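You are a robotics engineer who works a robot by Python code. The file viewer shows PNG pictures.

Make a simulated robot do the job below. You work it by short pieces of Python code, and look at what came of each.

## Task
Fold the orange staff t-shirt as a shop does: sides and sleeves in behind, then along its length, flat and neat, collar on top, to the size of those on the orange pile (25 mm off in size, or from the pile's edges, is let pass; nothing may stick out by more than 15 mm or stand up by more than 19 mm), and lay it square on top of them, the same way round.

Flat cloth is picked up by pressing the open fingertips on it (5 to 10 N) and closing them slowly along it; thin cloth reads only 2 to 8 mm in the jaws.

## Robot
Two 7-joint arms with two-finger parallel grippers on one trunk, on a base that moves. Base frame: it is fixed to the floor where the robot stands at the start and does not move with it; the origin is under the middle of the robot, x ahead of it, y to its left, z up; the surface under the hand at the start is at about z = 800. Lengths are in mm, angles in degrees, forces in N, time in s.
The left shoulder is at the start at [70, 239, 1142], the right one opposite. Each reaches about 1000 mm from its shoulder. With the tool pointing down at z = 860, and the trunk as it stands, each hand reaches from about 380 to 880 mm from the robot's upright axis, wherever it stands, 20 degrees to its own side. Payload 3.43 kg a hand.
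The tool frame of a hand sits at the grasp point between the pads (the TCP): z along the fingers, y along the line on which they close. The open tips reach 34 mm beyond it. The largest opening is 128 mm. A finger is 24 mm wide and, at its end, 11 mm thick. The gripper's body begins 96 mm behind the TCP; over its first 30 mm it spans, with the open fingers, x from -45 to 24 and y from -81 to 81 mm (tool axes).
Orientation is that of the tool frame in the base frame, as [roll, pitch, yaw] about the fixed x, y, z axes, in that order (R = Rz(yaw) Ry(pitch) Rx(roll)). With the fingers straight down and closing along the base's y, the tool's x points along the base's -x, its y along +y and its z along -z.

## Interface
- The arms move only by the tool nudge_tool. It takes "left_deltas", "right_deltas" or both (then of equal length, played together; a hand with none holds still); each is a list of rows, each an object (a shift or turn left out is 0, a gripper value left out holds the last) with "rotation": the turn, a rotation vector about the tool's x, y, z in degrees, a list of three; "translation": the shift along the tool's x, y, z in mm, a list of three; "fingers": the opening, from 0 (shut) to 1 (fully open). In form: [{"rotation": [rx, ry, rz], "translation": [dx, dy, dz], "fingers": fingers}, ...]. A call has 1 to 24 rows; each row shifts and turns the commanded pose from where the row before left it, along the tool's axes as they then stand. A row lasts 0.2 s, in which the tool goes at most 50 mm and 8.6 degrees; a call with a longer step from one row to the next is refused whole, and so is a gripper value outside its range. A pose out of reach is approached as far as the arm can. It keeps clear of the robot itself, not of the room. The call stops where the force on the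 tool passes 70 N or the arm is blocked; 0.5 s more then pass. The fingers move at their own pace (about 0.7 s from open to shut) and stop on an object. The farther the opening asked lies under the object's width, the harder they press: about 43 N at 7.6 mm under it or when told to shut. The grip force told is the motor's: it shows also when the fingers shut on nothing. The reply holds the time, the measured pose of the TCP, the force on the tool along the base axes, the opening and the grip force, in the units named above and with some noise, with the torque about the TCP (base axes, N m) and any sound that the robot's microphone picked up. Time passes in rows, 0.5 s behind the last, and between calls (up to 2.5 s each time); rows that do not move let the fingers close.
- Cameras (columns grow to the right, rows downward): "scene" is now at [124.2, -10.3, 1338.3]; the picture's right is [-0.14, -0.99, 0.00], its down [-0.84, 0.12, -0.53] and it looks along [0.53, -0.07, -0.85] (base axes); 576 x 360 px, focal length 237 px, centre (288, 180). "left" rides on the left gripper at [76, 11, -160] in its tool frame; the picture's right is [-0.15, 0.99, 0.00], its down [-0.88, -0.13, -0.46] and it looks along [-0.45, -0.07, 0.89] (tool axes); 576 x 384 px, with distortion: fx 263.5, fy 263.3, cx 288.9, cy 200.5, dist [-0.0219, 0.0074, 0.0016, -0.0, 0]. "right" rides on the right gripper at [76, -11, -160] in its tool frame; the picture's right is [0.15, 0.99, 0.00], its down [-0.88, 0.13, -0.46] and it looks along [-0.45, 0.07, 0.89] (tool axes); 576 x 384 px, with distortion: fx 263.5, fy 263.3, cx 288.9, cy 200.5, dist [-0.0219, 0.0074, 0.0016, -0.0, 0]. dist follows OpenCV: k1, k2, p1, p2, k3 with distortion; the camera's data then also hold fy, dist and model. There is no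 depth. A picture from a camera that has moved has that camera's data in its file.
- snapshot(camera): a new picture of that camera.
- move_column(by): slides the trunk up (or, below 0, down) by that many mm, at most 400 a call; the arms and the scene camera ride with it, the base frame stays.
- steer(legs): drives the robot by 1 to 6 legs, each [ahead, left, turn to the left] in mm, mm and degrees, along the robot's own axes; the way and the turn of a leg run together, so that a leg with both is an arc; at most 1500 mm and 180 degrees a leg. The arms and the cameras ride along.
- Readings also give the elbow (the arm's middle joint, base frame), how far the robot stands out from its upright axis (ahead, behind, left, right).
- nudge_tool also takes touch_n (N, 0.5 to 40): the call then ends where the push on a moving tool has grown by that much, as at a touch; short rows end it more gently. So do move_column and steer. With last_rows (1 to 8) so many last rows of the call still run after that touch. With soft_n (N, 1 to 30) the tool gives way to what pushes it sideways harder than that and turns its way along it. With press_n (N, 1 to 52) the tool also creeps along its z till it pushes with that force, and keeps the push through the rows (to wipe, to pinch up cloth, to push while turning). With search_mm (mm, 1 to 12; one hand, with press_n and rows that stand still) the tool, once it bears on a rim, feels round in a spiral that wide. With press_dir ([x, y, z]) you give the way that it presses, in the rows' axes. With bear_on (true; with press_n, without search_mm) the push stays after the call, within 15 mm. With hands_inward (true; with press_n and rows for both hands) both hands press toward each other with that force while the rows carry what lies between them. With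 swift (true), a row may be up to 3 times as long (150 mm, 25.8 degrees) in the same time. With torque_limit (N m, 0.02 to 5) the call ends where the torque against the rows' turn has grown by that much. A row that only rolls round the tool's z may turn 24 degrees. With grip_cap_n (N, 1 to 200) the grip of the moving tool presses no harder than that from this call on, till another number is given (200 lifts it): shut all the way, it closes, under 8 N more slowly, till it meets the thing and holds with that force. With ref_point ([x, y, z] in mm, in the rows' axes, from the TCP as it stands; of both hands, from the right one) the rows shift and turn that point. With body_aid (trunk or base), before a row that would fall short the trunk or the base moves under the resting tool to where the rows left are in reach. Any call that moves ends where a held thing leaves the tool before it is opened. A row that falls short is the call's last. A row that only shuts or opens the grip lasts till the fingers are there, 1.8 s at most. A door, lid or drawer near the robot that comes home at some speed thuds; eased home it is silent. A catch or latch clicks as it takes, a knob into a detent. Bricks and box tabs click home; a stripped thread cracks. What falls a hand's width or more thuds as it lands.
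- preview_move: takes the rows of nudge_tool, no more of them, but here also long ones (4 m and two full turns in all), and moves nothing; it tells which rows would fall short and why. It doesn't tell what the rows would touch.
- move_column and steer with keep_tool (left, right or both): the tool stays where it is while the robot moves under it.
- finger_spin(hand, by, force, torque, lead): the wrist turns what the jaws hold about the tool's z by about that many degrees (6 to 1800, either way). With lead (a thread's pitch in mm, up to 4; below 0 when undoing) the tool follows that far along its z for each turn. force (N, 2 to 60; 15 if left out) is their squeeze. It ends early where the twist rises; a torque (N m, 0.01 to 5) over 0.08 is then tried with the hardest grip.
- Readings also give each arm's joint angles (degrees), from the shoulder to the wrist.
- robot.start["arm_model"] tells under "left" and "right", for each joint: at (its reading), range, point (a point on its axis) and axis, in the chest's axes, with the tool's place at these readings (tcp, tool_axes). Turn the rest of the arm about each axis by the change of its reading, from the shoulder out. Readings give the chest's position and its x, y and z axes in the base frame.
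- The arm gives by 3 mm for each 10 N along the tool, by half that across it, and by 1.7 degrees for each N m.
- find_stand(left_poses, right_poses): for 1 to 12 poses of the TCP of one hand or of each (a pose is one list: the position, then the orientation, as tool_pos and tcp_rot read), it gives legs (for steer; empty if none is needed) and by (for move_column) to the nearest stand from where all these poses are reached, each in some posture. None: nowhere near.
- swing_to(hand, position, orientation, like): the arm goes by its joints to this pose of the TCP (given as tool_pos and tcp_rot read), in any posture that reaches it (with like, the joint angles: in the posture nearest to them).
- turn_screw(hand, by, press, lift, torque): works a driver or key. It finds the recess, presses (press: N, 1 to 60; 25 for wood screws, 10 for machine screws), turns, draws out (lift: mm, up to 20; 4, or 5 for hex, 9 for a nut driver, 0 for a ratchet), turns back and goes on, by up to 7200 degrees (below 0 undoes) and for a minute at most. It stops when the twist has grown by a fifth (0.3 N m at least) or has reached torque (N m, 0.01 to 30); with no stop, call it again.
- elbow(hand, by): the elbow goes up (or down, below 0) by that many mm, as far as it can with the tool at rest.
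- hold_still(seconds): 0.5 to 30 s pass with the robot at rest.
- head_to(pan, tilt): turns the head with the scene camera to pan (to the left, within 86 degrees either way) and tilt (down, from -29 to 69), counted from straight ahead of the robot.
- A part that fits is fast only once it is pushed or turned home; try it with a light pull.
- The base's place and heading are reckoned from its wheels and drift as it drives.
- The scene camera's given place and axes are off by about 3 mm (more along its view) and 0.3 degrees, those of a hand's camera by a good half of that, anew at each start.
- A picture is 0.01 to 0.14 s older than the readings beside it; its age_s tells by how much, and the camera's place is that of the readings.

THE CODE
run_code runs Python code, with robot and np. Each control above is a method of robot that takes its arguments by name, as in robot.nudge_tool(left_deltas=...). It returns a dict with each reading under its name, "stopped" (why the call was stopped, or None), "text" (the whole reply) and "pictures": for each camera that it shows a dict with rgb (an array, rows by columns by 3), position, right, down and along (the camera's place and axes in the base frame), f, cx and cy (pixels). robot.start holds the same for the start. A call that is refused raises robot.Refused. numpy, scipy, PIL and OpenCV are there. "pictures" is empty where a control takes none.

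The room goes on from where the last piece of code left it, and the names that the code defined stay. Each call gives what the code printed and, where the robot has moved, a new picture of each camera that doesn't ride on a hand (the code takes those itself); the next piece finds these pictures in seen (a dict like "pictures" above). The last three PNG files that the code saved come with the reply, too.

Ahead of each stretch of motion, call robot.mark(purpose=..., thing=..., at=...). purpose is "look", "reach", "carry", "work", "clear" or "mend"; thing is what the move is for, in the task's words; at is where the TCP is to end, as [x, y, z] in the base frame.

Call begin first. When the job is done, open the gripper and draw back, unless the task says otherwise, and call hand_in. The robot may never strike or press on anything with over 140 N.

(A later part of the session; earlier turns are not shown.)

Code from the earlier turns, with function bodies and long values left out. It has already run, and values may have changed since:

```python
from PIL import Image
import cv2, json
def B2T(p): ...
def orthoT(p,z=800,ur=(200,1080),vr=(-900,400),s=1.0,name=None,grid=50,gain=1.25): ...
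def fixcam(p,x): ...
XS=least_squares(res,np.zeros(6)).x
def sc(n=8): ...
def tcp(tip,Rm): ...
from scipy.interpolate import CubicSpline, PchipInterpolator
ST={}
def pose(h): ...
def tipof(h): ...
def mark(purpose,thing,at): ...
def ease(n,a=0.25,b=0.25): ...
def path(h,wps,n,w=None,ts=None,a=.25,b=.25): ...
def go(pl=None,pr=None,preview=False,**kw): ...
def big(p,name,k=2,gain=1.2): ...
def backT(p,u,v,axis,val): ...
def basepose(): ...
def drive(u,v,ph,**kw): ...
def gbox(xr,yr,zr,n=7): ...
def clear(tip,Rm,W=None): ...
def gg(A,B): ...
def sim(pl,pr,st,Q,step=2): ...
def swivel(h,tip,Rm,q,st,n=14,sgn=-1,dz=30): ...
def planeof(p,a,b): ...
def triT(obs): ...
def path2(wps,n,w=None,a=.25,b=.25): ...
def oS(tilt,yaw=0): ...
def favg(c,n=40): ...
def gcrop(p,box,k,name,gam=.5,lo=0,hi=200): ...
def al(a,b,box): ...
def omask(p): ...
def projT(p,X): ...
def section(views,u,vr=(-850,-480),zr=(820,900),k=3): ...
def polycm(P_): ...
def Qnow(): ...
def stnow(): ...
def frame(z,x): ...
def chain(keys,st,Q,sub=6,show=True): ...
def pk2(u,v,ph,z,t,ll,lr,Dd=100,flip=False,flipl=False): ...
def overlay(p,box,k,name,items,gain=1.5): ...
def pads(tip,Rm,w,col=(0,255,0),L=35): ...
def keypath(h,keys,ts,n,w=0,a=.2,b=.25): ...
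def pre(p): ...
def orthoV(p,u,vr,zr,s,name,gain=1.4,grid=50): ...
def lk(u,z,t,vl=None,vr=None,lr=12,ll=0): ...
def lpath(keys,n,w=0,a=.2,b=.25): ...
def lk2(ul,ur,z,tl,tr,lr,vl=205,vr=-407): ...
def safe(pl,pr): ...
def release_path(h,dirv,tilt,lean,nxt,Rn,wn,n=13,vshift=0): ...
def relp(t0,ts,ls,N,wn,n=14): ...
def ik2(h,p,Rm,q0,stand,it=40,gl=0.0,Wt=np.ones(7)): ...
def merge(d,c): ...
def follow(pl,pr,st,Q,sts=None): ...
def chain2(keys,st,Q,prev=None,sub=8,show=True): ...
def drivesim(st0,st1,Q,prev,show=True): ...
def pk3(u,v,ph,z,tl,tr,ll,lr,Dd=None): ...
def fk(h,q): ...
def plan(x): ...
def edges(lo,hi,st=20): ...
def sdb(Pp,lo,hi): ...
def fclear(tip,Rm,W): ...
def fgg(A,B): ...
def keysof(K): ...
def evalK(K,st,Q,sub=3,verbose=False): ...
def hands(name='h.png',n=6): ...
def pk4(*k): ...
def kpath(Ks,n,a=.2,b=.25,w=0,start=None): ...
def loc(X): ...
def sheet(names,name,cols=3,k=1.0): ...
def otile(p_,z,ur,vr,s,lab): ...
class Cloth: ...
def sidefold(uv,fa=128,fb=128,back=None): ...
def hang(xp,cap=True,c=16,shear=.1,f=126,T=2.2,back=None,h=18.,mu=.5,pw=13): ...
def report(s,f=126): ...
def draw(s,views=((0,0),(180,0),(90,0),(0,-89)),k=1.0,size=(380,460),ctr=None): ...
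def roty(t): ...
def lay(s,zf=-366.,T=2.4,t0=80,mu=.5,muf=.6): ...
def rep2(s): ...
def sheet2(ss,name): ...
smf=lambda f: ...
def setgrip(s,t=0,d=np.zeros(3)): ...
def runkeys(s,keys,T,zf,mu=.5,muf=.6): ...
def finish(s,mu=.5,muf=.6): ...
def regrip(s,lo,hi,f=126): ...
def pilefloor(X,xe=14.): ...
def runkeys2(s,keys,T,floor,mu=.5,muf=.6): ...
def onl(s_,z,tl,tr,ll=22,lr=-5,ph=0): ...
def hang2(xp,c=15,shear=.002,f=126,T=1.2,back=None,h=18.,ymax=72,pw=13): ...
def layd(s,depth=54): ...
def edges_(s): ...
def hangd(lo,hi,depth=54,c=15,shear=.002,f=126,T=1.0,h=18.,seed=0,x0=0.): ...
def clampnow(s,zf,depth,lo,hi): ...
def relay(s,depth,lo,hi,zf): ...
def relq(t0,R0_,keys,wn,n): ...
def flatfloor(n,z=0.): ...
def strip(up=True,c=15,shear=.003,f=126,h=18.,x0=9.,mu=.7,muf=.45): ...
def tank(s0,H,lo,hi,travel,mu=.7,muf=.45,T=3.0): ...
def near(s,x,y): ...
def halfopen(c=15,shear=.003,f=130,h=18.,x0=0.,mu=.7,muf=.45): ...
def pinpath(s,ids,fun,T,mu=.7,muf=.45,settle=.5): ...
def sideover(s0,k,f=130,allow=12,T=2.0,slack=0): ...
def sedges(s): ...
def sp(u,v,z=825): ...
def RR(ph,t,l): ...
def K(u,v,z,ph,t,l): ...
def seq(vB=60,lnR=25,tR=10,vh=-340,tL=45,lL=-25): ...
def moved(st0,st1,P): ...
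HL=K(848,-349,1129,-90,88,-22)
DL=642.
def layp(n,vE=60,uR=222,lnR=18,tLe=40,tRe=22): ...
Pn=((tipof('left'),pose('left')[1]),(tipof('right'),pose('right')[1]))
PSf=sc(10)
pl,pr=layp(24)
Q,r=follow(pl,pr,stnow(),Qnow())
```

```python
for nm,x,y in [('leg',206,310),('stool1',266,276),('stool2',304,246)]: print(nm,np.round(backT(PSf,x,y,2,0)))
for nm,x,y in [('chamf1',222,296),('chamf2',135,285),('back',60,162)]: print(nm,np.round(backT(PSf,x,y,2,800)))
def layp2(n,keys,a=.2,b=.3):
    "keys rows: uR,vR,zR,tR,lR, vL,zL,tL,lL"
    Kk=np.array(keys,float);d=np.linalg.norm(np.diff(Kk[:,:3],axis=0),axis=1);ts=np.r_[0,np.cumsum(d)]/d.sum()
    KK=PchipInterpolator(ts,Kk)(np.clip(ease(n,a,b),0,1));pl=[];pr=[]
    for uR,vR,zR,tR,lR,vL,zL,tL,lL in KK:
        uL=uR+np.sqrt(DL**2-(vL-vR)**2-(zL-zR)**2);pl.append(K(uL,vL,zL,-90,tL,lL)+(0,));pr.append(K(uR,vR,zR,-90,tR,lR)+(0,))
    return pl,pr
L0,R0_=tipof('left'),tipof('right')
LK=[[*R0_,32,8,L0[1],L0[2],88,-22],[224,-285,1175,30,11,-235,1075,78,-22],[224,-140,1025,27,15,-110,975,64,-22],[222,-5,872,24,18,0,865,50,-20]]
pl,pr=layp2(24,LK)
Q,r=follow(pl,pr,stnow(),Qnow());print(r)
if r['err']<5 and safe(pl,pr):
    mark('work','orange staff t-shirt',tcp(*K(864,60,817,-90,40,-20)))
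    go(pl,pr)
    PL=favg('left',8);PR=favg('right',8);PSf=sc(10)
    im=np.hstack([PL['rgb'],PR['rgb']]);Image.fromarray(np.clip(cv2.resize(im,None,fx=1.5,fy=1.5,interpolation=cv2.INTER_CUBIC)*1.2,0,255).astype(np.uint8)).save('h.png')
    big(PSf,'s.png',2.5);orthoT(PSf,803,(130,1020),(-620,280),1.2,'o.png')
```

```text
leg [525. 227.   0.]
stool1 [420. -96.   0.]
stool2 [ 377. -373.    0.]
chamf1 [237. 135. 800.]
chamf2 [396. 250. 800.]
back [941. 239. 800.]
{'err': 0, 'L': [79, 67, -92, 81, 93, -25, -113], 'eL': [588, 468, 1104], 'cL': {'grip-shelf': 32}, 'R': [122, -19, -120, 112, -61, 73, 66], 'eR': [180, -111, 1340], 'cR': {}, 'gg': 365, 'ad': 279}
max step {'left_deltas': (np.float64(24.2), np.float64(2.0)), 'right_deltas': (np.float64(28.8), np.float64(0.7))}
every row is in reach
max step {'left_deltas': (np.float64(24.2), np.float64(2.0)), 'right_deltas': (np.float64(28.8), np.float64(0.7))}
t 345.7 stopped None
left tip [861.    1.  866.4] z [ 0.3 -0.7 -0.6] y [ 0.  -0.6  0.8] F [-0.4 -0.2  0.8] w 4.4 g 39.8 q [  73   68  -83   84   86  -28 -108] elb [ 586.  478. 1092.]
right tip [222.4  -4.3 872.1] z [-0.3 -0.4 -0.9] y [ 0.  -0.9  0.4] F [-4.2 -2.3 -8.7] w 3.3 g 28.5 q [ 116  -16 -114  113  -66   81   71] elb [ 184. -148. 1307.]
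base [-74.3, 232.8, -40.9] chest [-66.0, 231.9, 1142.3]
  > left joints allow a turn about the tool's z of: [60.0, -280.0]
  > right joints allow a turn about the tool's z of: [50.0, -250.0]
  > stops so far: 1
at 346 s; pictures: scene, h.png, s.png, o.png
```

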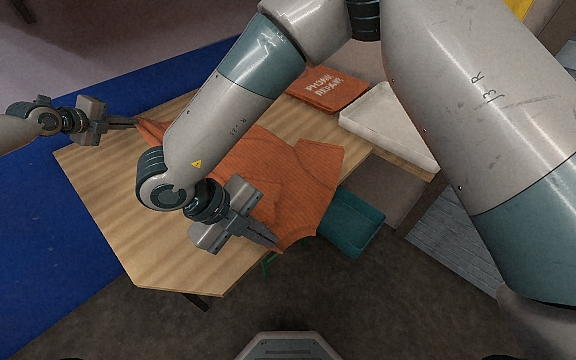

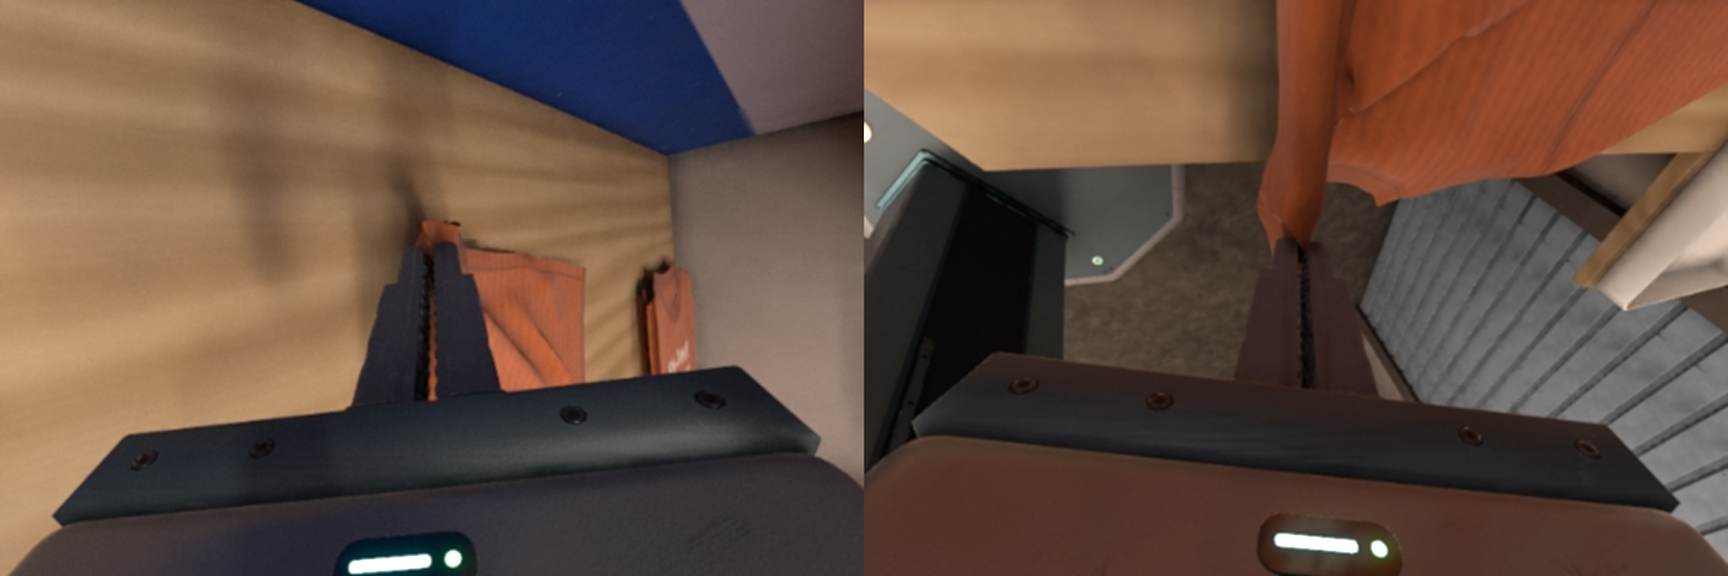

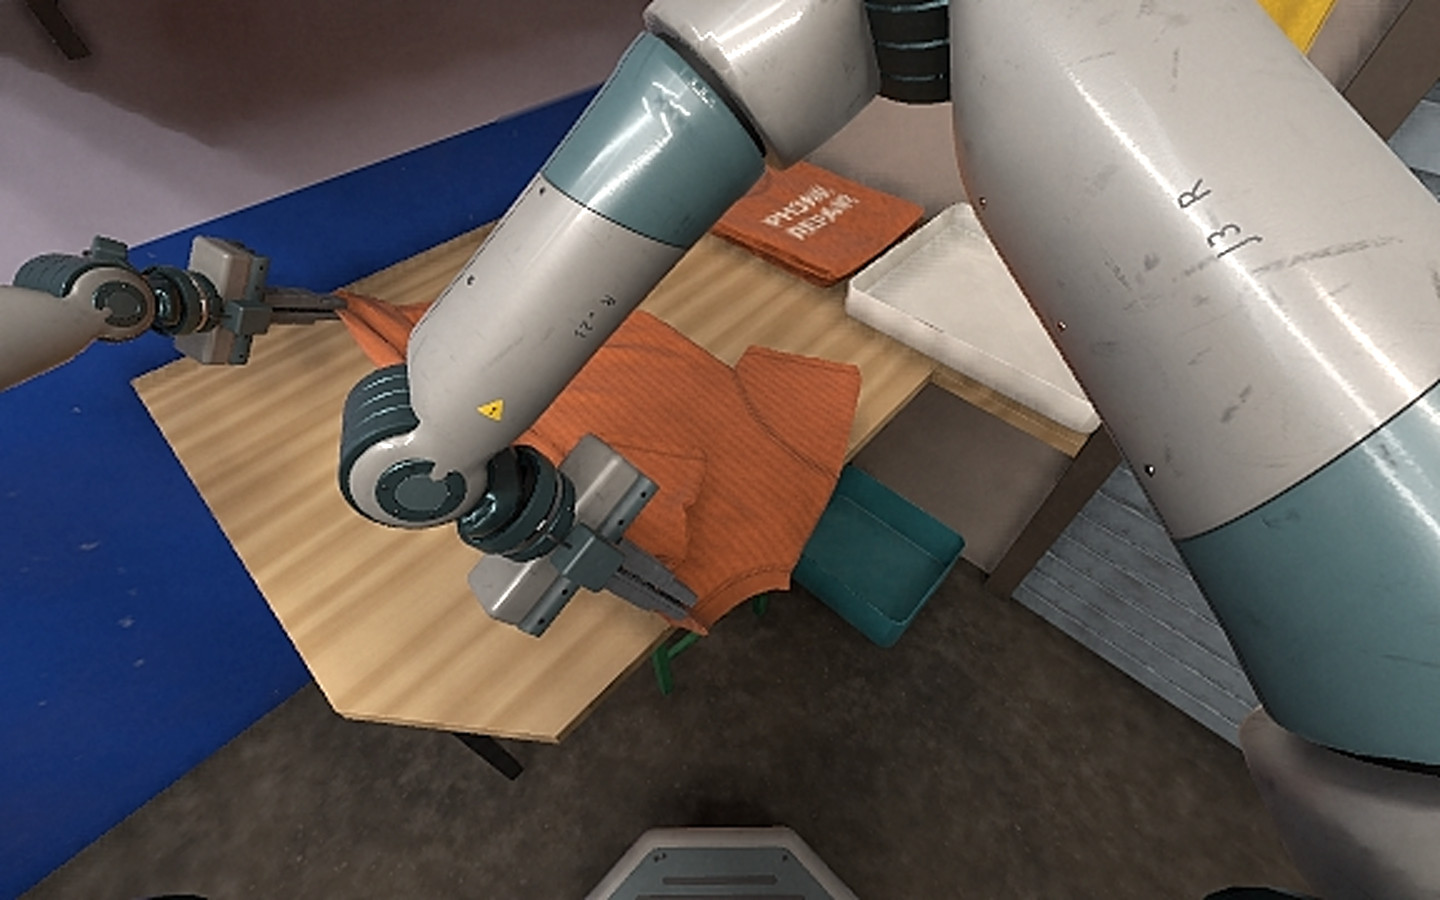

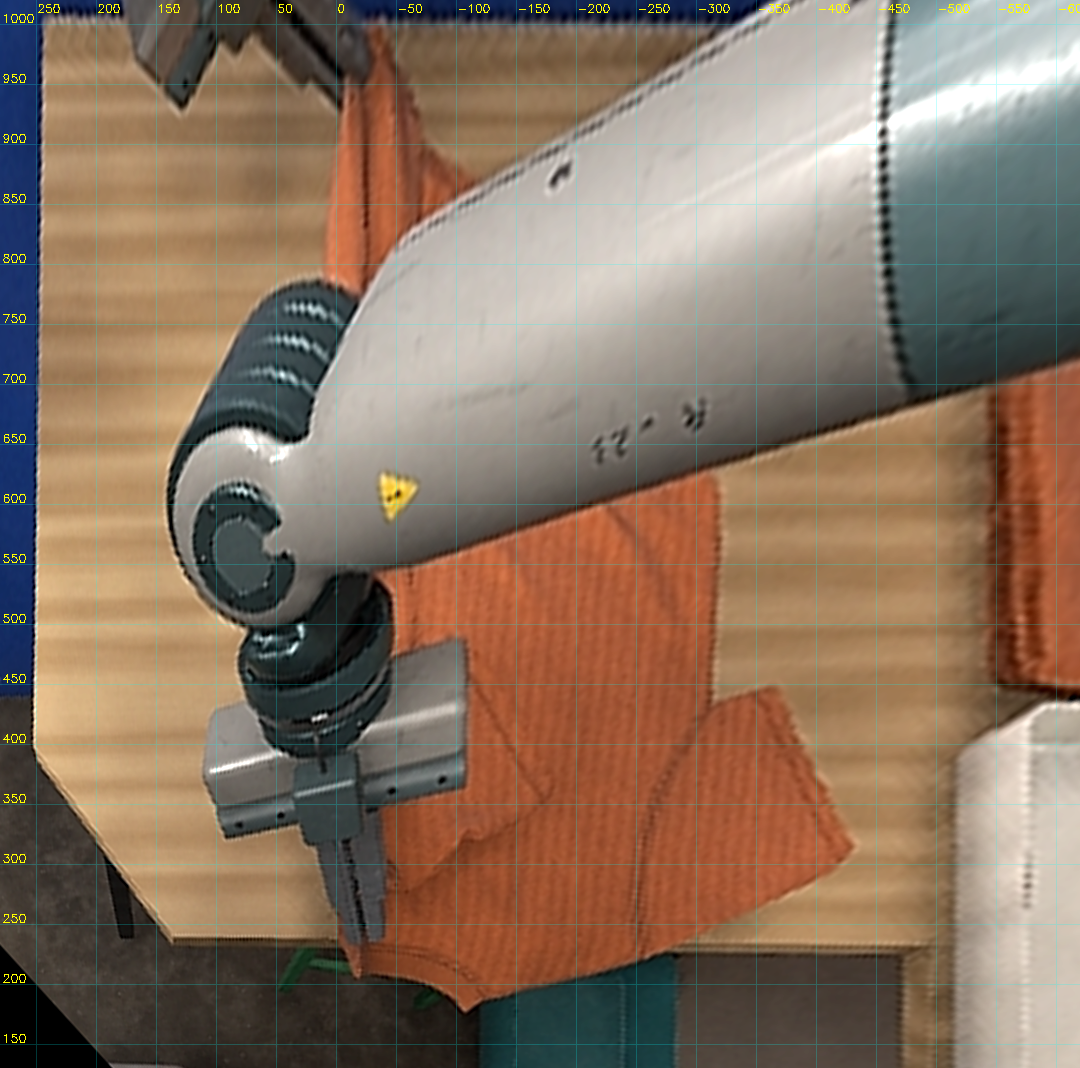

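```python
t1=otile(PL,802,(650,950),(-420,60),2,'left z802');t2=otile(PR,805,(150,450),(-330,150),2,'right z805')
Image.fromarray(np.hstack([t1,t2])).save('o.png')
gcrop(PL,(260,130,420,280),7,'c.png',.7,0,220)
print(backT(PL,389.5,178,2,802),backT(PL,389,245,2,802),backT(PL,345,168,2,803))
```

```text
[ 823.1 -348.9  802. ] [ 698.4 -318.3  802. ] [ 856.3 -189.1  803. ]
at 346 s; pictures: _t.png, o.png, c.png
```

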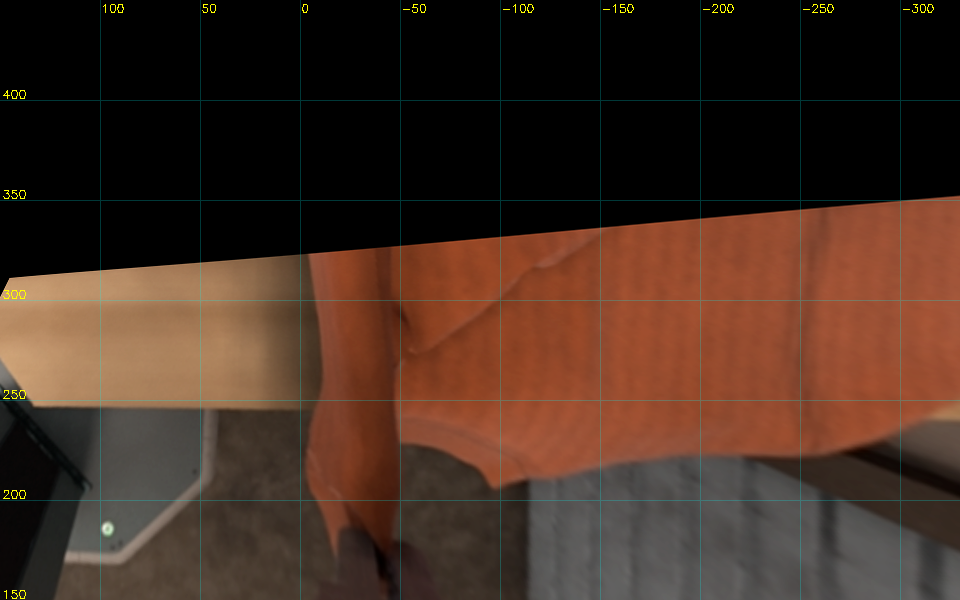

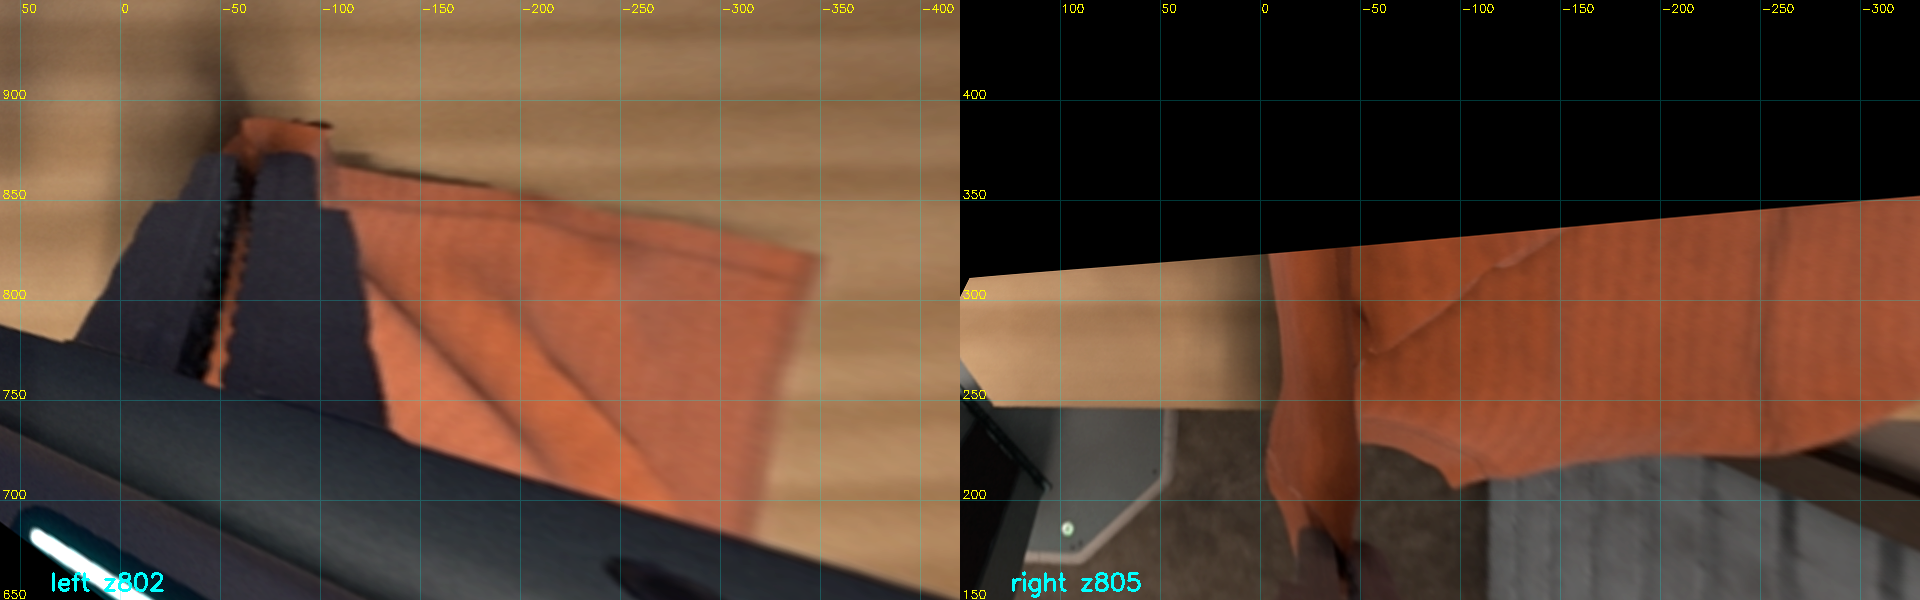

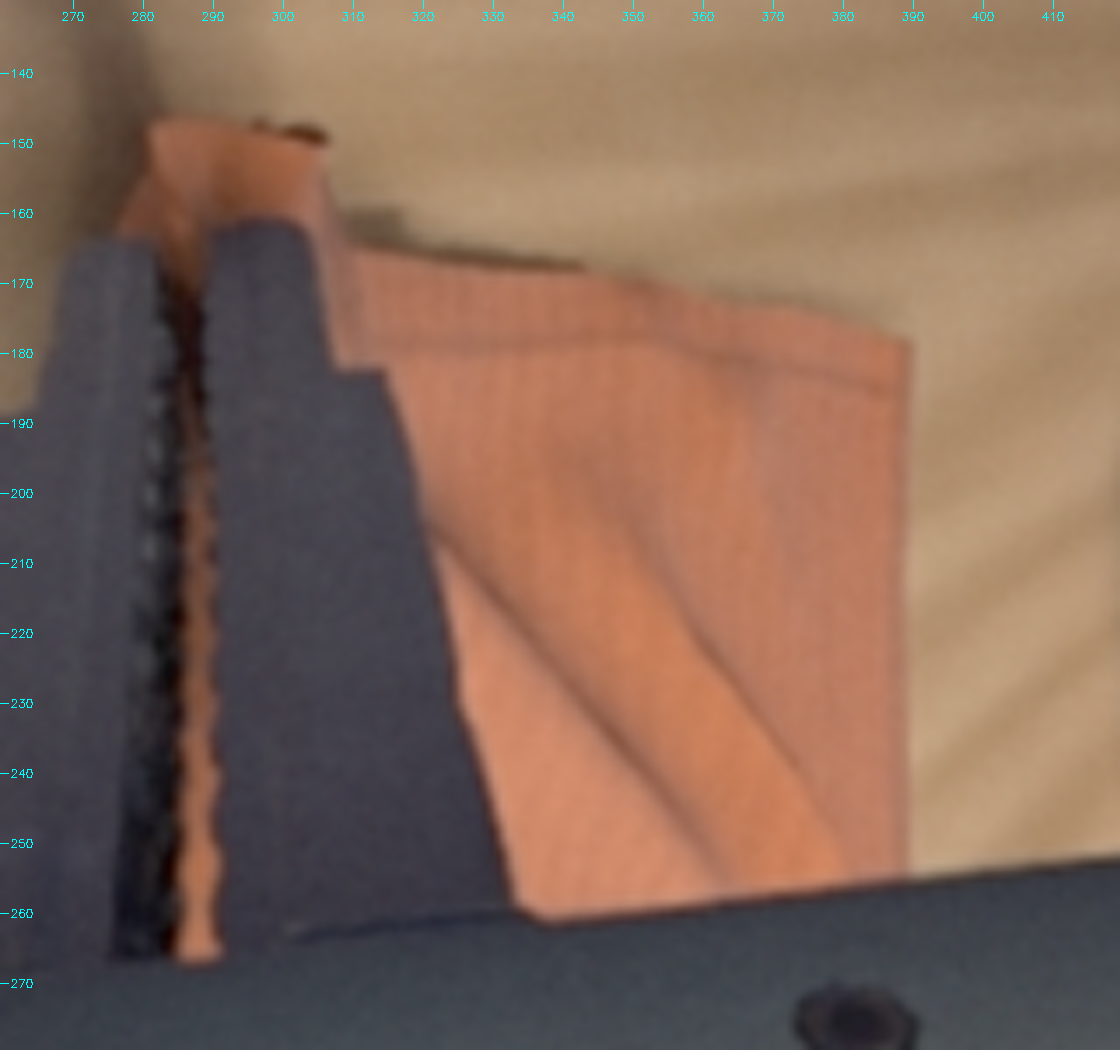

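```python
L0,R0_=tipof('left'),tipof('right')
LK=[[*R0_,24,18,L0[1],L0[2],50,-20],[222,42,838,24,18,42,838,46,-20],[222,70,819,24,18,70,821,42,-20],[222,92,812,24,18,92,815,40,-20]]
pl,pr=layp2(10,LK,a=.3,b=.35)
Q,r=follow(pl,pr,stnow(),Qnow());print(r)
if r['err']<8 and safe(pl,pr):
    go(pl,pr)
    PL=favg('left',8);PR=favg('right',8);PSf=sc(10)
    im=np.hstack([PL['rgb'],PR['rgb']]);Image.fromarray(np.clip(cv2.resize(im,None,fx=1.5,fy=1.5,interpolation=cv2.INTER_CUBIC)*1.2,0,255).astype(np.uint8)).save('h.png')
    big(PSf,'s.png',2.5);orthoT(PSf,803,(130,1020),(-620,280),1.2,'o.png')
```

```text
{'err': 7, 'L': [71, 73, -86, 84, 89, -32, -117], 'eL': [571, 514, 1095], 'cL': {}, 'R': [91, -23, -106, 106, -79, 100, 85], 'eR': [227, -122, 1142], 'cR': {}, 'gg': 365, 'ad': 215}
max step {'left_deltas': (np.float64(13.6), np.float64(1.8)), 'right_deltas': (np.float64(15.1), np.float64(0.3))}
every row is in reach
max step {'left_deltas': (np.float64(13.6), np.float64(1.8)), 'right_deltas': (np.float64(15.1), np.float64(0.3))}
t 348.2 stopped None
left tip [865.1  91.9 814.9] z [ 0.3 -0.6 -0.7] y [-0.  -0.8  0.6] F [-0.4 -0.4  2.5] w 4.4 g 39.5 q [  73   74  -87   85   89  -32 -116] elb [ 572.  518. 1099.]
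right tip [222.6  90.9 811.3] z [-0.3 -0.4 -0.9] y [-0.  -0.9  0.4] F [-3.8 -2.8 -8. ] w 3.3 g 29.1 q [  91  -23 -106  107  -78  100   86] elb [ 231. -120. 1141.]
base [-74.3, 232.8, -40.9] chest [-65.9, 232.5, 1141.8]
  > left joints allow a turn about the tool's z of: [50.0, -280.0]
  > right joints allow a turn about the tool's z of: [80.0, -260.0]
  > stops so far: 1
at 348 s; pictures: scene, h.png, s.png, o.png
```

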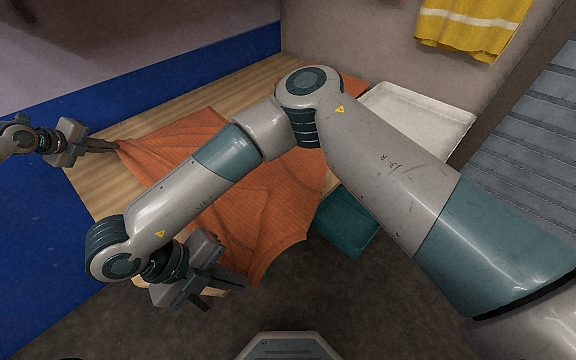

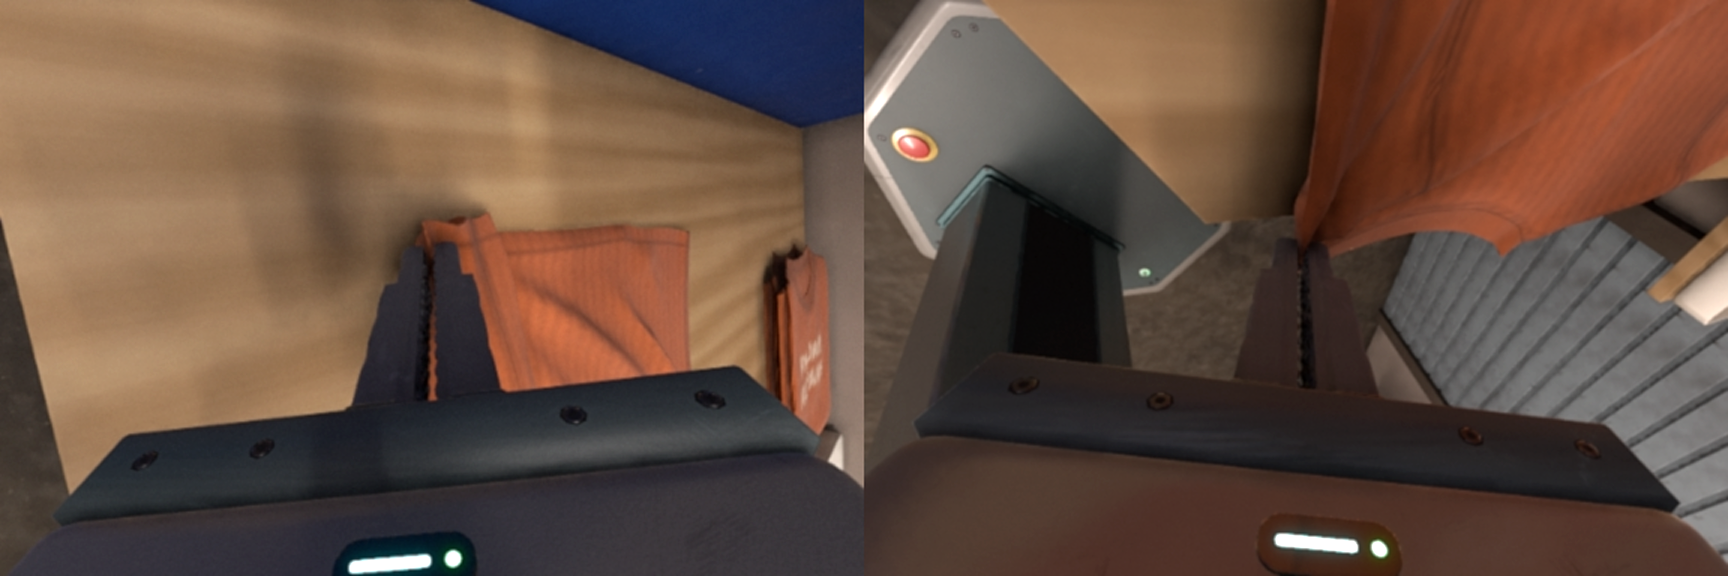

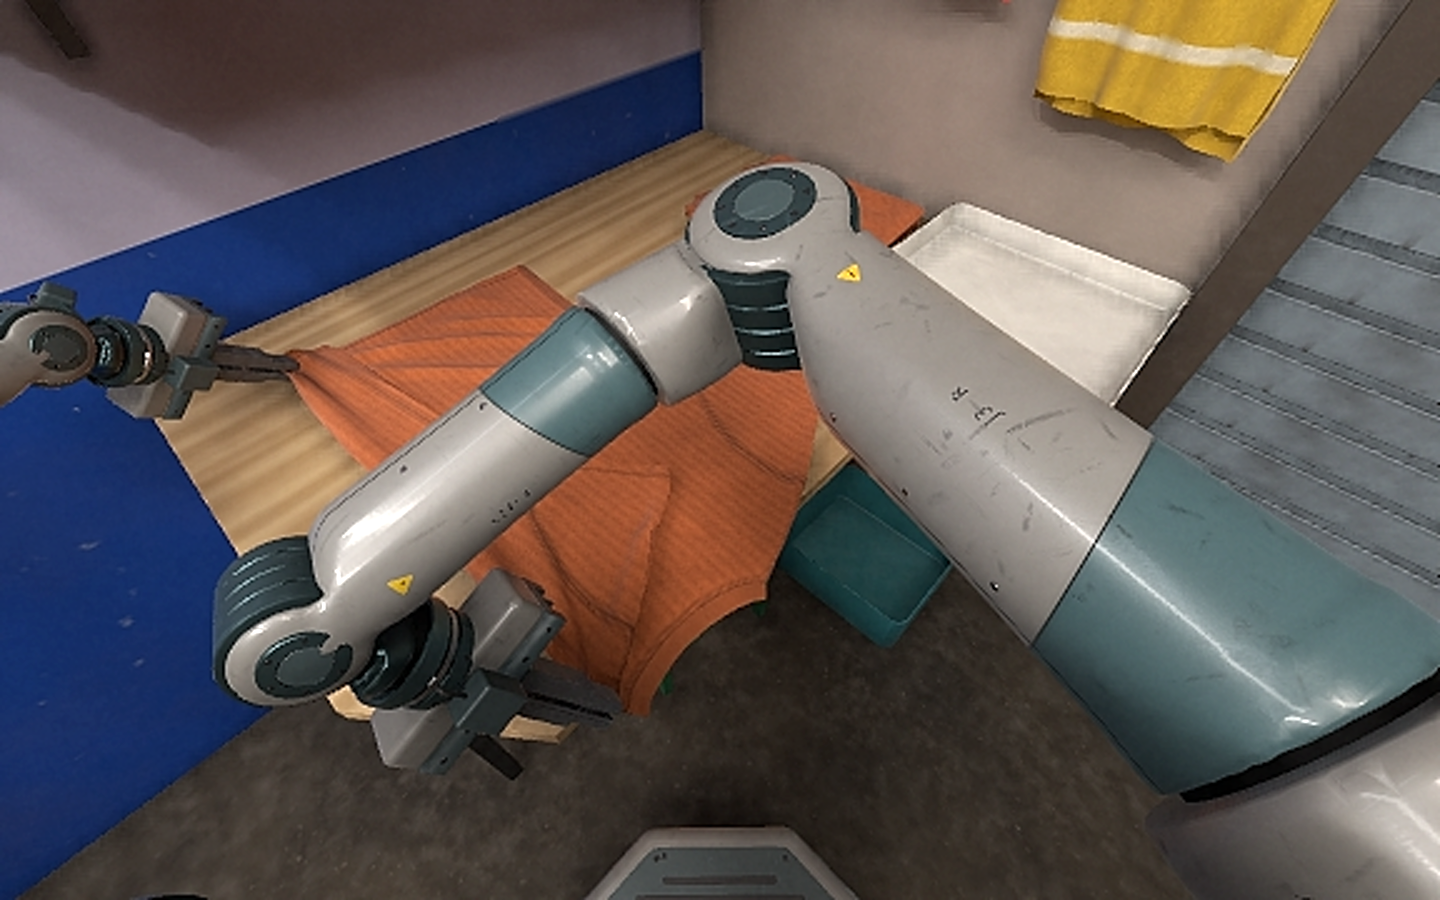

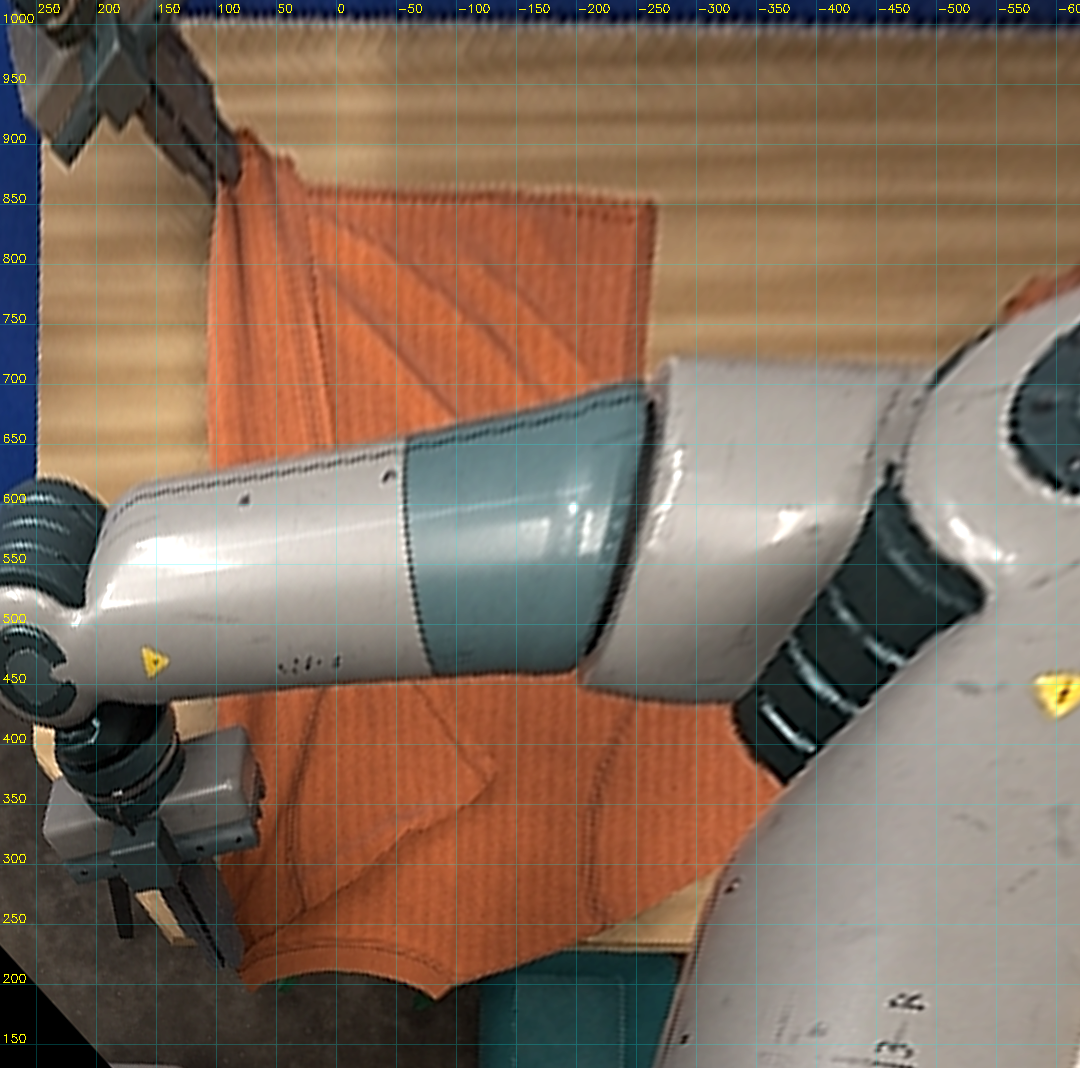

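```python
def Afold(gL,gR,vf,n,lL=-28,lR=0,tL=(2,35),tR=(2,15),k=.9,zL=812,zR=822,z0=806,eL=0,eR=0,a=.2,b=.25,phR=-90,phL=-90):
    s=np.clip(ease(n,a,b),0,1);th=np.pi*s;pl=[];pr=[]
    for s_,t in zip(s,th):
        for g,out,l,tt,ze,e,ph in((gL,pl,lL,tL,zL,eL,phL),(gR,pr,lR,tR,zR,eR,phR)):
            r=vf-g[1];v=vf-r*np.cos(t)+e*s_;z=z0+(ze-z0)*s_+k*r*np.sin(t)
            out.append(K(g[0],v,z,ph,tt[0]+(tt[1]-tt[0])*s_**1.5,l)+(0,))
    return pl,pr
gL=(836,-246);gR=(345,-355)
Pn=((tipof('left'),pose('left')[1]),(tipof('right'),pose('right')[1]))
for s1 in [(30,50,-20),(40,30,-12),(20,90,-28),(50,20,-5),(50,70,-20)]:
    s1=s1+(1142.3,);s0=stnow();print('==',s1)
    OL=K(815,-240,880,-90,5,-28);OR=K(345,-355,900,-90,2,0)
    pre=(moved(s1,s0,OL),moved(s1,s0,OR))
    Q,prev,o=chain2([('out',K(850,125,870,-90,35,-22),K(225,110,880,-90,18,12)),('pre',*pre)],s0,Qnow(),sub=8,show=False)
    print('pre',np.round(pre[0][0]),np.round(pre[1][0]),[x['err'] for x in o],o[-1]['gg'],o[-1]['ad'],o[-1]['cL'])
    Q,prev,o=chain2([('pinch',K(*gL,806,-90,2,-28),K(*gR,806,-90,2,0))],s1,Q,(OL,OR),sub=4)
    Q,r=follow(*Afold(gL,gR,-153,20),s1,Q);print(r)
```

```text
== (30, 50, -20, 1142.3)
pre [ 516. -379.  880.] [  46. -265.  900.] [1, 0] 239 230 {}
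pinch err=0 L=[83, -2, -96, 47, 62, -71, -104] eL=[560, 62, 1093] cL={} R=[85, 57, -98, 134, -101, 85, 57] eR=[138, -609, 1119] cR={} gg=243 ad=372
{'err': 0, 'L': [74, 42, -86, 94, 54, -46, -88], 'eL': [576, 385, 1050], 'cL': {}, 'R': [99, -17, -105, 117, -84, 84, 112], 'eR': [440, -185, 1196], 'cR': {}, 'gg': 258, 'ad': 182}
== (40, 30, -12, 1142.3)
pre [ 428. -429.  880.] [ -22. -251.  900.] [1, 40] 239 226 {}
pinch err=0 L=[83, -12, -95, 40, 63, -70, -109] eL=[534, 48, 1090] cL={} R=[85, 67, -99, 142, -103, 85, 64] eR=[171, -632, 1122] cR={} gg=243 ad=367
{'err': 21, 'L': [74, 33, -86, 89, 56, -46, -94], 'eL': [556, 377, 1041], 'cL': {}, 'R': [99, -14, -106, 120, -83, 83, 120], 'eR': [482, -167, 1201], 'cR': {}, 'gg': 258, 'ad': 184}
== (20, 90, -28, 1142.3)
pre [ 593. -336.  880.] [ 111. -288.  900.] [1, 0] 239 235 {}
pinch err=0 L=[84, 4, -95, 47, 62, -72, -102] eL=[570, 67, 1094] cL={} R=[86, 50, -97, 124, -99, 85, 47] eR=[91, -565, 1119] cR={} gg=243 ad=372
{'err': 0, 'L': [74, 48, -87, 96, 51, -46, -82], 'eL': [597, 392, 1058], 'cL': {}, 'R': [98, -18, -104, 116, -87, 86, 104], 'eR': [394, -198, 1190], 'cR': {}, 'gg': 258, 'ad': 192}
== (50, 20, -5, 1142.3)
pre [ 342. -468.  880.] [ -82. -236.  900.] [1, 116] 239 222 {}
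pinch err=69 L=[82, -23, -95, 29, 64, -67, -116] eL=[501, 25, 1088] cL={} R=[86, 77, -102, 144, -105, 84, 68] eR=[190, -644, 1127] cR={} gg=243 ad=345
{'err': 92, 'L': [74, 25, -85, 85, 58, -46, -98], 'eL': [540, 368, 1034], 'cL': {}, 'R': [100, -11, -107, 124, -83, 81, 126], 'eR': [517, -146, 1205], 'cR': {}, 'gg': 258, 'ad': 187}
== (50, 70, -20, 1142.3)
pre [ 489. -388.  880.] [  19. -273.  900.] [1, 0] 239 230 {}
pinch err=0 L=[83, -4, -96, 47, 62, -73, -102] eL=[573, 68, 1092] cL={} R=[85, 62, -98, 136, -101, 85, 54] eR=[124, -598, 1121] cR={} gg=243 ad=372
{'err': 0, 'L': [73, 40, -86, 96, 50, -48, -83], 'eL': [599, 394, 1047], 'cL': {}, 'R': [99, -16, -106, 122, -85, 83, 116], 'eR': [460, -176, 1201], 'cR': {}, 'gg': 258, 'ad': 193}
at 348 s; pictures: none, as the robot has not moved
```

```python
S2=(25,75,-25,1142.3);s0=stnow()
OL=K(812,-236,885,-90,6,-28);OR=K(345,-352,900,-90,2,0)
pre=(moved(S2,s0,OL),moved(S2,s0,OR))
L0,RL0=tipof('left'),pose('left')[1];R0_,RR0=tipof('right'),pose('right')[1]
La=L0+9*RL0[:,1]
pl=[(La,RL0,22),(La,RL0,22),(La,RL0,22)];pr=[(R0_,RR0,22),(R0_,RR0,22),(R0_,RR0,22)]
ql=path2([(La,RL0),K(862,118,834,-90,40,-20),K(850,128,880,-92,36,-21),K(770,0,915,-98,24,-24),pre[0]],21,None,a=.3,b=.2)
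qr=path2([(R0_,RR0),K(222,112,832,-90,24,18),K(218,112,880,-92,21,15),K(180,0,915,-100,12,8),pre[1]],21,None,a=.45,b=.2)
pl+=[(a,b,22 if i<7 else 32) for i,(a,b,_) in enumerate(ql)];pr+=[(a,b,22 if i<9 else 32) for i,(a,b,_) in enumerate(qr)]
print(np.round([p[0] for p in pl[:12]]),np.round([p[0] for p in pr[:12]]))
Q,r=follow(pl,pr,stnow(),Qnow());print(r);print(safe(pl,pr))
```

```text
[[865.  85. 821.]
 [865.  85. 821.]
 [865.  85. 821.]
 [865.  95. 822.]
 [863. 110. 828.]
 [861. 121. 840.]
 [854. 127. 869.]
 [843. 125. 887.]
 [826. 101. 900.]
 [805.  64. 909.]
 [783.  23. 914.]
 [763. -11. 915.]] [[223.  91. 811.]
 [223.  91. 811.]
 [223.  91. 811.]
 [223.  97. 815.]
 [222. 106. 821.]
 [222. 112. 831.]
 [221. 112. 847.]
 [220. 112. 869.]
 [217. 111. 884.]
 [211.  97. 895.]
 [201.  69. 905.]
 [190.  32. 913.]]
{'err': 14, 'L': [89, 9, -93, 64, 63, -78, -95], 'eL': [492, 59, 1137], 'cL': {}, 'R': [80, 52, -72, 129, -90, 103, 51], 'eR': [-215, -399, 1102], 'cR': {}, 'gg': 235, 'ad': 185}
max step {'left_deltas': (np.float64(47.4), np.float64(3.2)), 'right_deltas': (np.float64(40.6), np.float64(3.2))}
every row is in reach
True
at 348 s; pictures: scene
```

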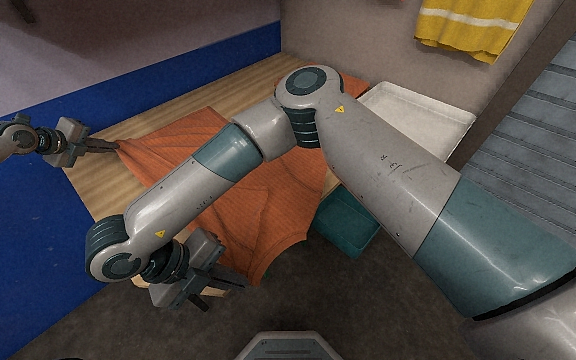

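```python
mark('clear','orange staff t-shirt',tcp(*pre[0]))
go(pl,pr)
PL=favg('left',8);PR=favg('right',8);PSf=sc(12)
big(PSf,'s.png',2.5);orthoT(PSf,804,(130,1020),(-620,280),1.2,'o.png')
```

```text
max step {'left_deltas': (np.float64(47.4), np.float64(3.2)), 'right_deltas': (np.float64(40.6), np.float64(3.2))}
t 354.5 stopped None
left tip [ 562.7 -348.5  883. ] z [ 0.4 -0.3 -0.9] y [-0.4 -0.9  0.1] F [-1.4  1.9  2. ] w 32.2 g 0.1 q [ 89  10 -92  65  63 -79 -94] elb [ 497.   61. 1137.]
right tip [  85.5 -275.9  898.3] z [-0. -0. -1.] y [-0.4 -0.9  0. ] F [-5.1 -2.7 -9.6] w 32.6 g 0.1 q [ 93  54 -89 130 -88  93  52] elb [-223. -401. 1159.]
base [-74.3, 232.8, -40.9] chest [-68.0, 227.9, 1142.5]
  > left joints allow a turn about the tool's z of: [80.0, -310.0]
  > right joints allow a turn about the tool's z of: [120.0, -220.0]
  > stops so far: 1
at 355 s; pictures: scene, s.png, o.png
```

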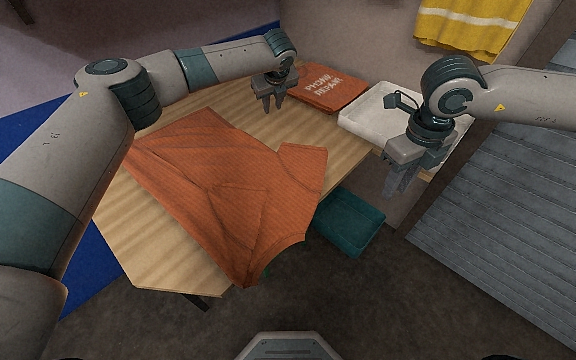

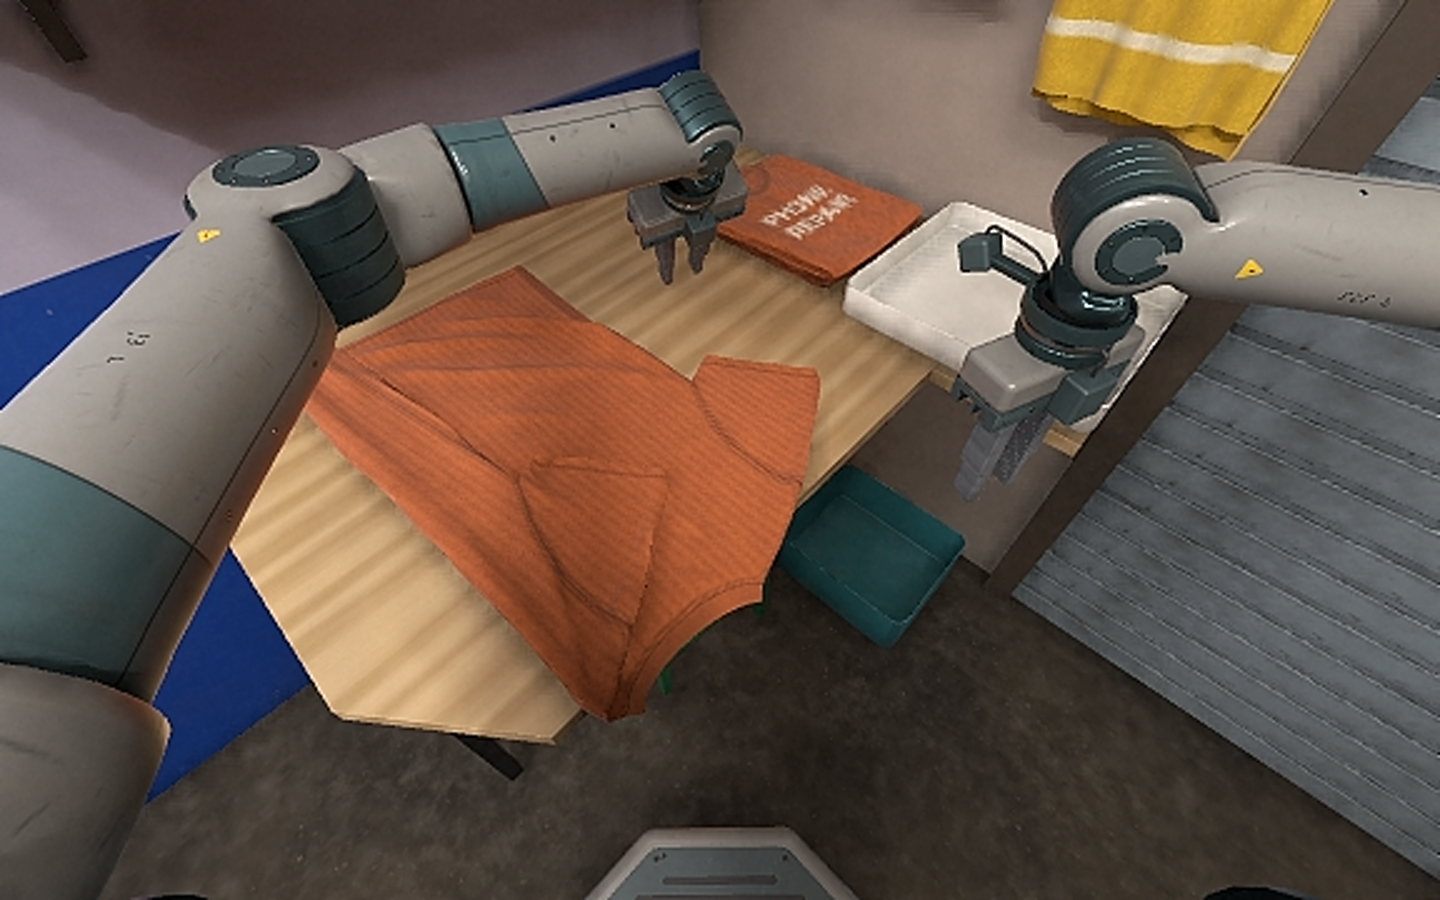

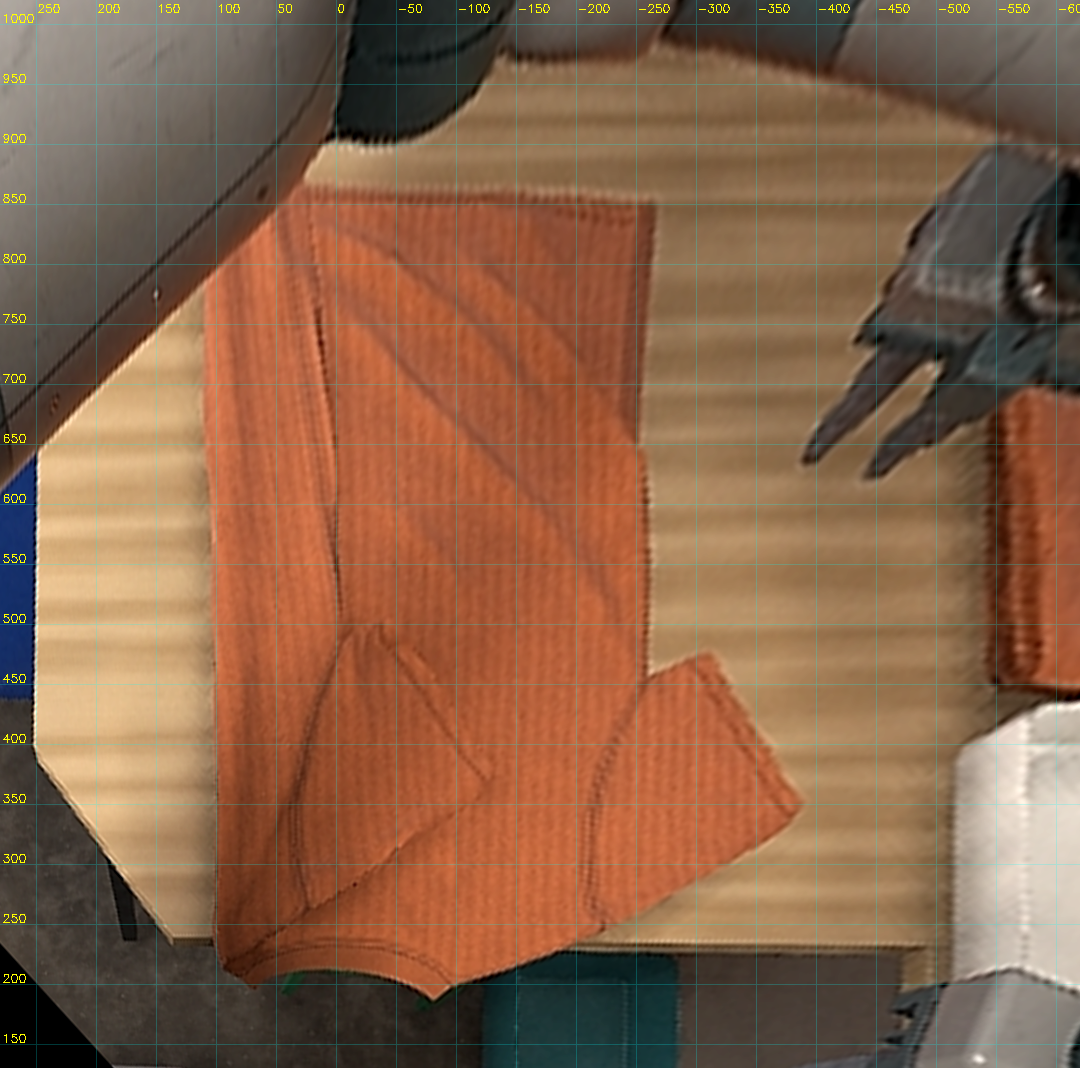

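```python
PS1=fixcam(favg('scene',40),XS);print(B2T(PS1['position']))
gcrop(PS1,(110,130,330,300),7,'c.png',.8,10,200)
orthoT(PS1,808,(170,620),(-200,160),3,'o.png')
```

```text
[  42.   137.3 1348.9]
at 355 s; pictures: c.png, o.png
```

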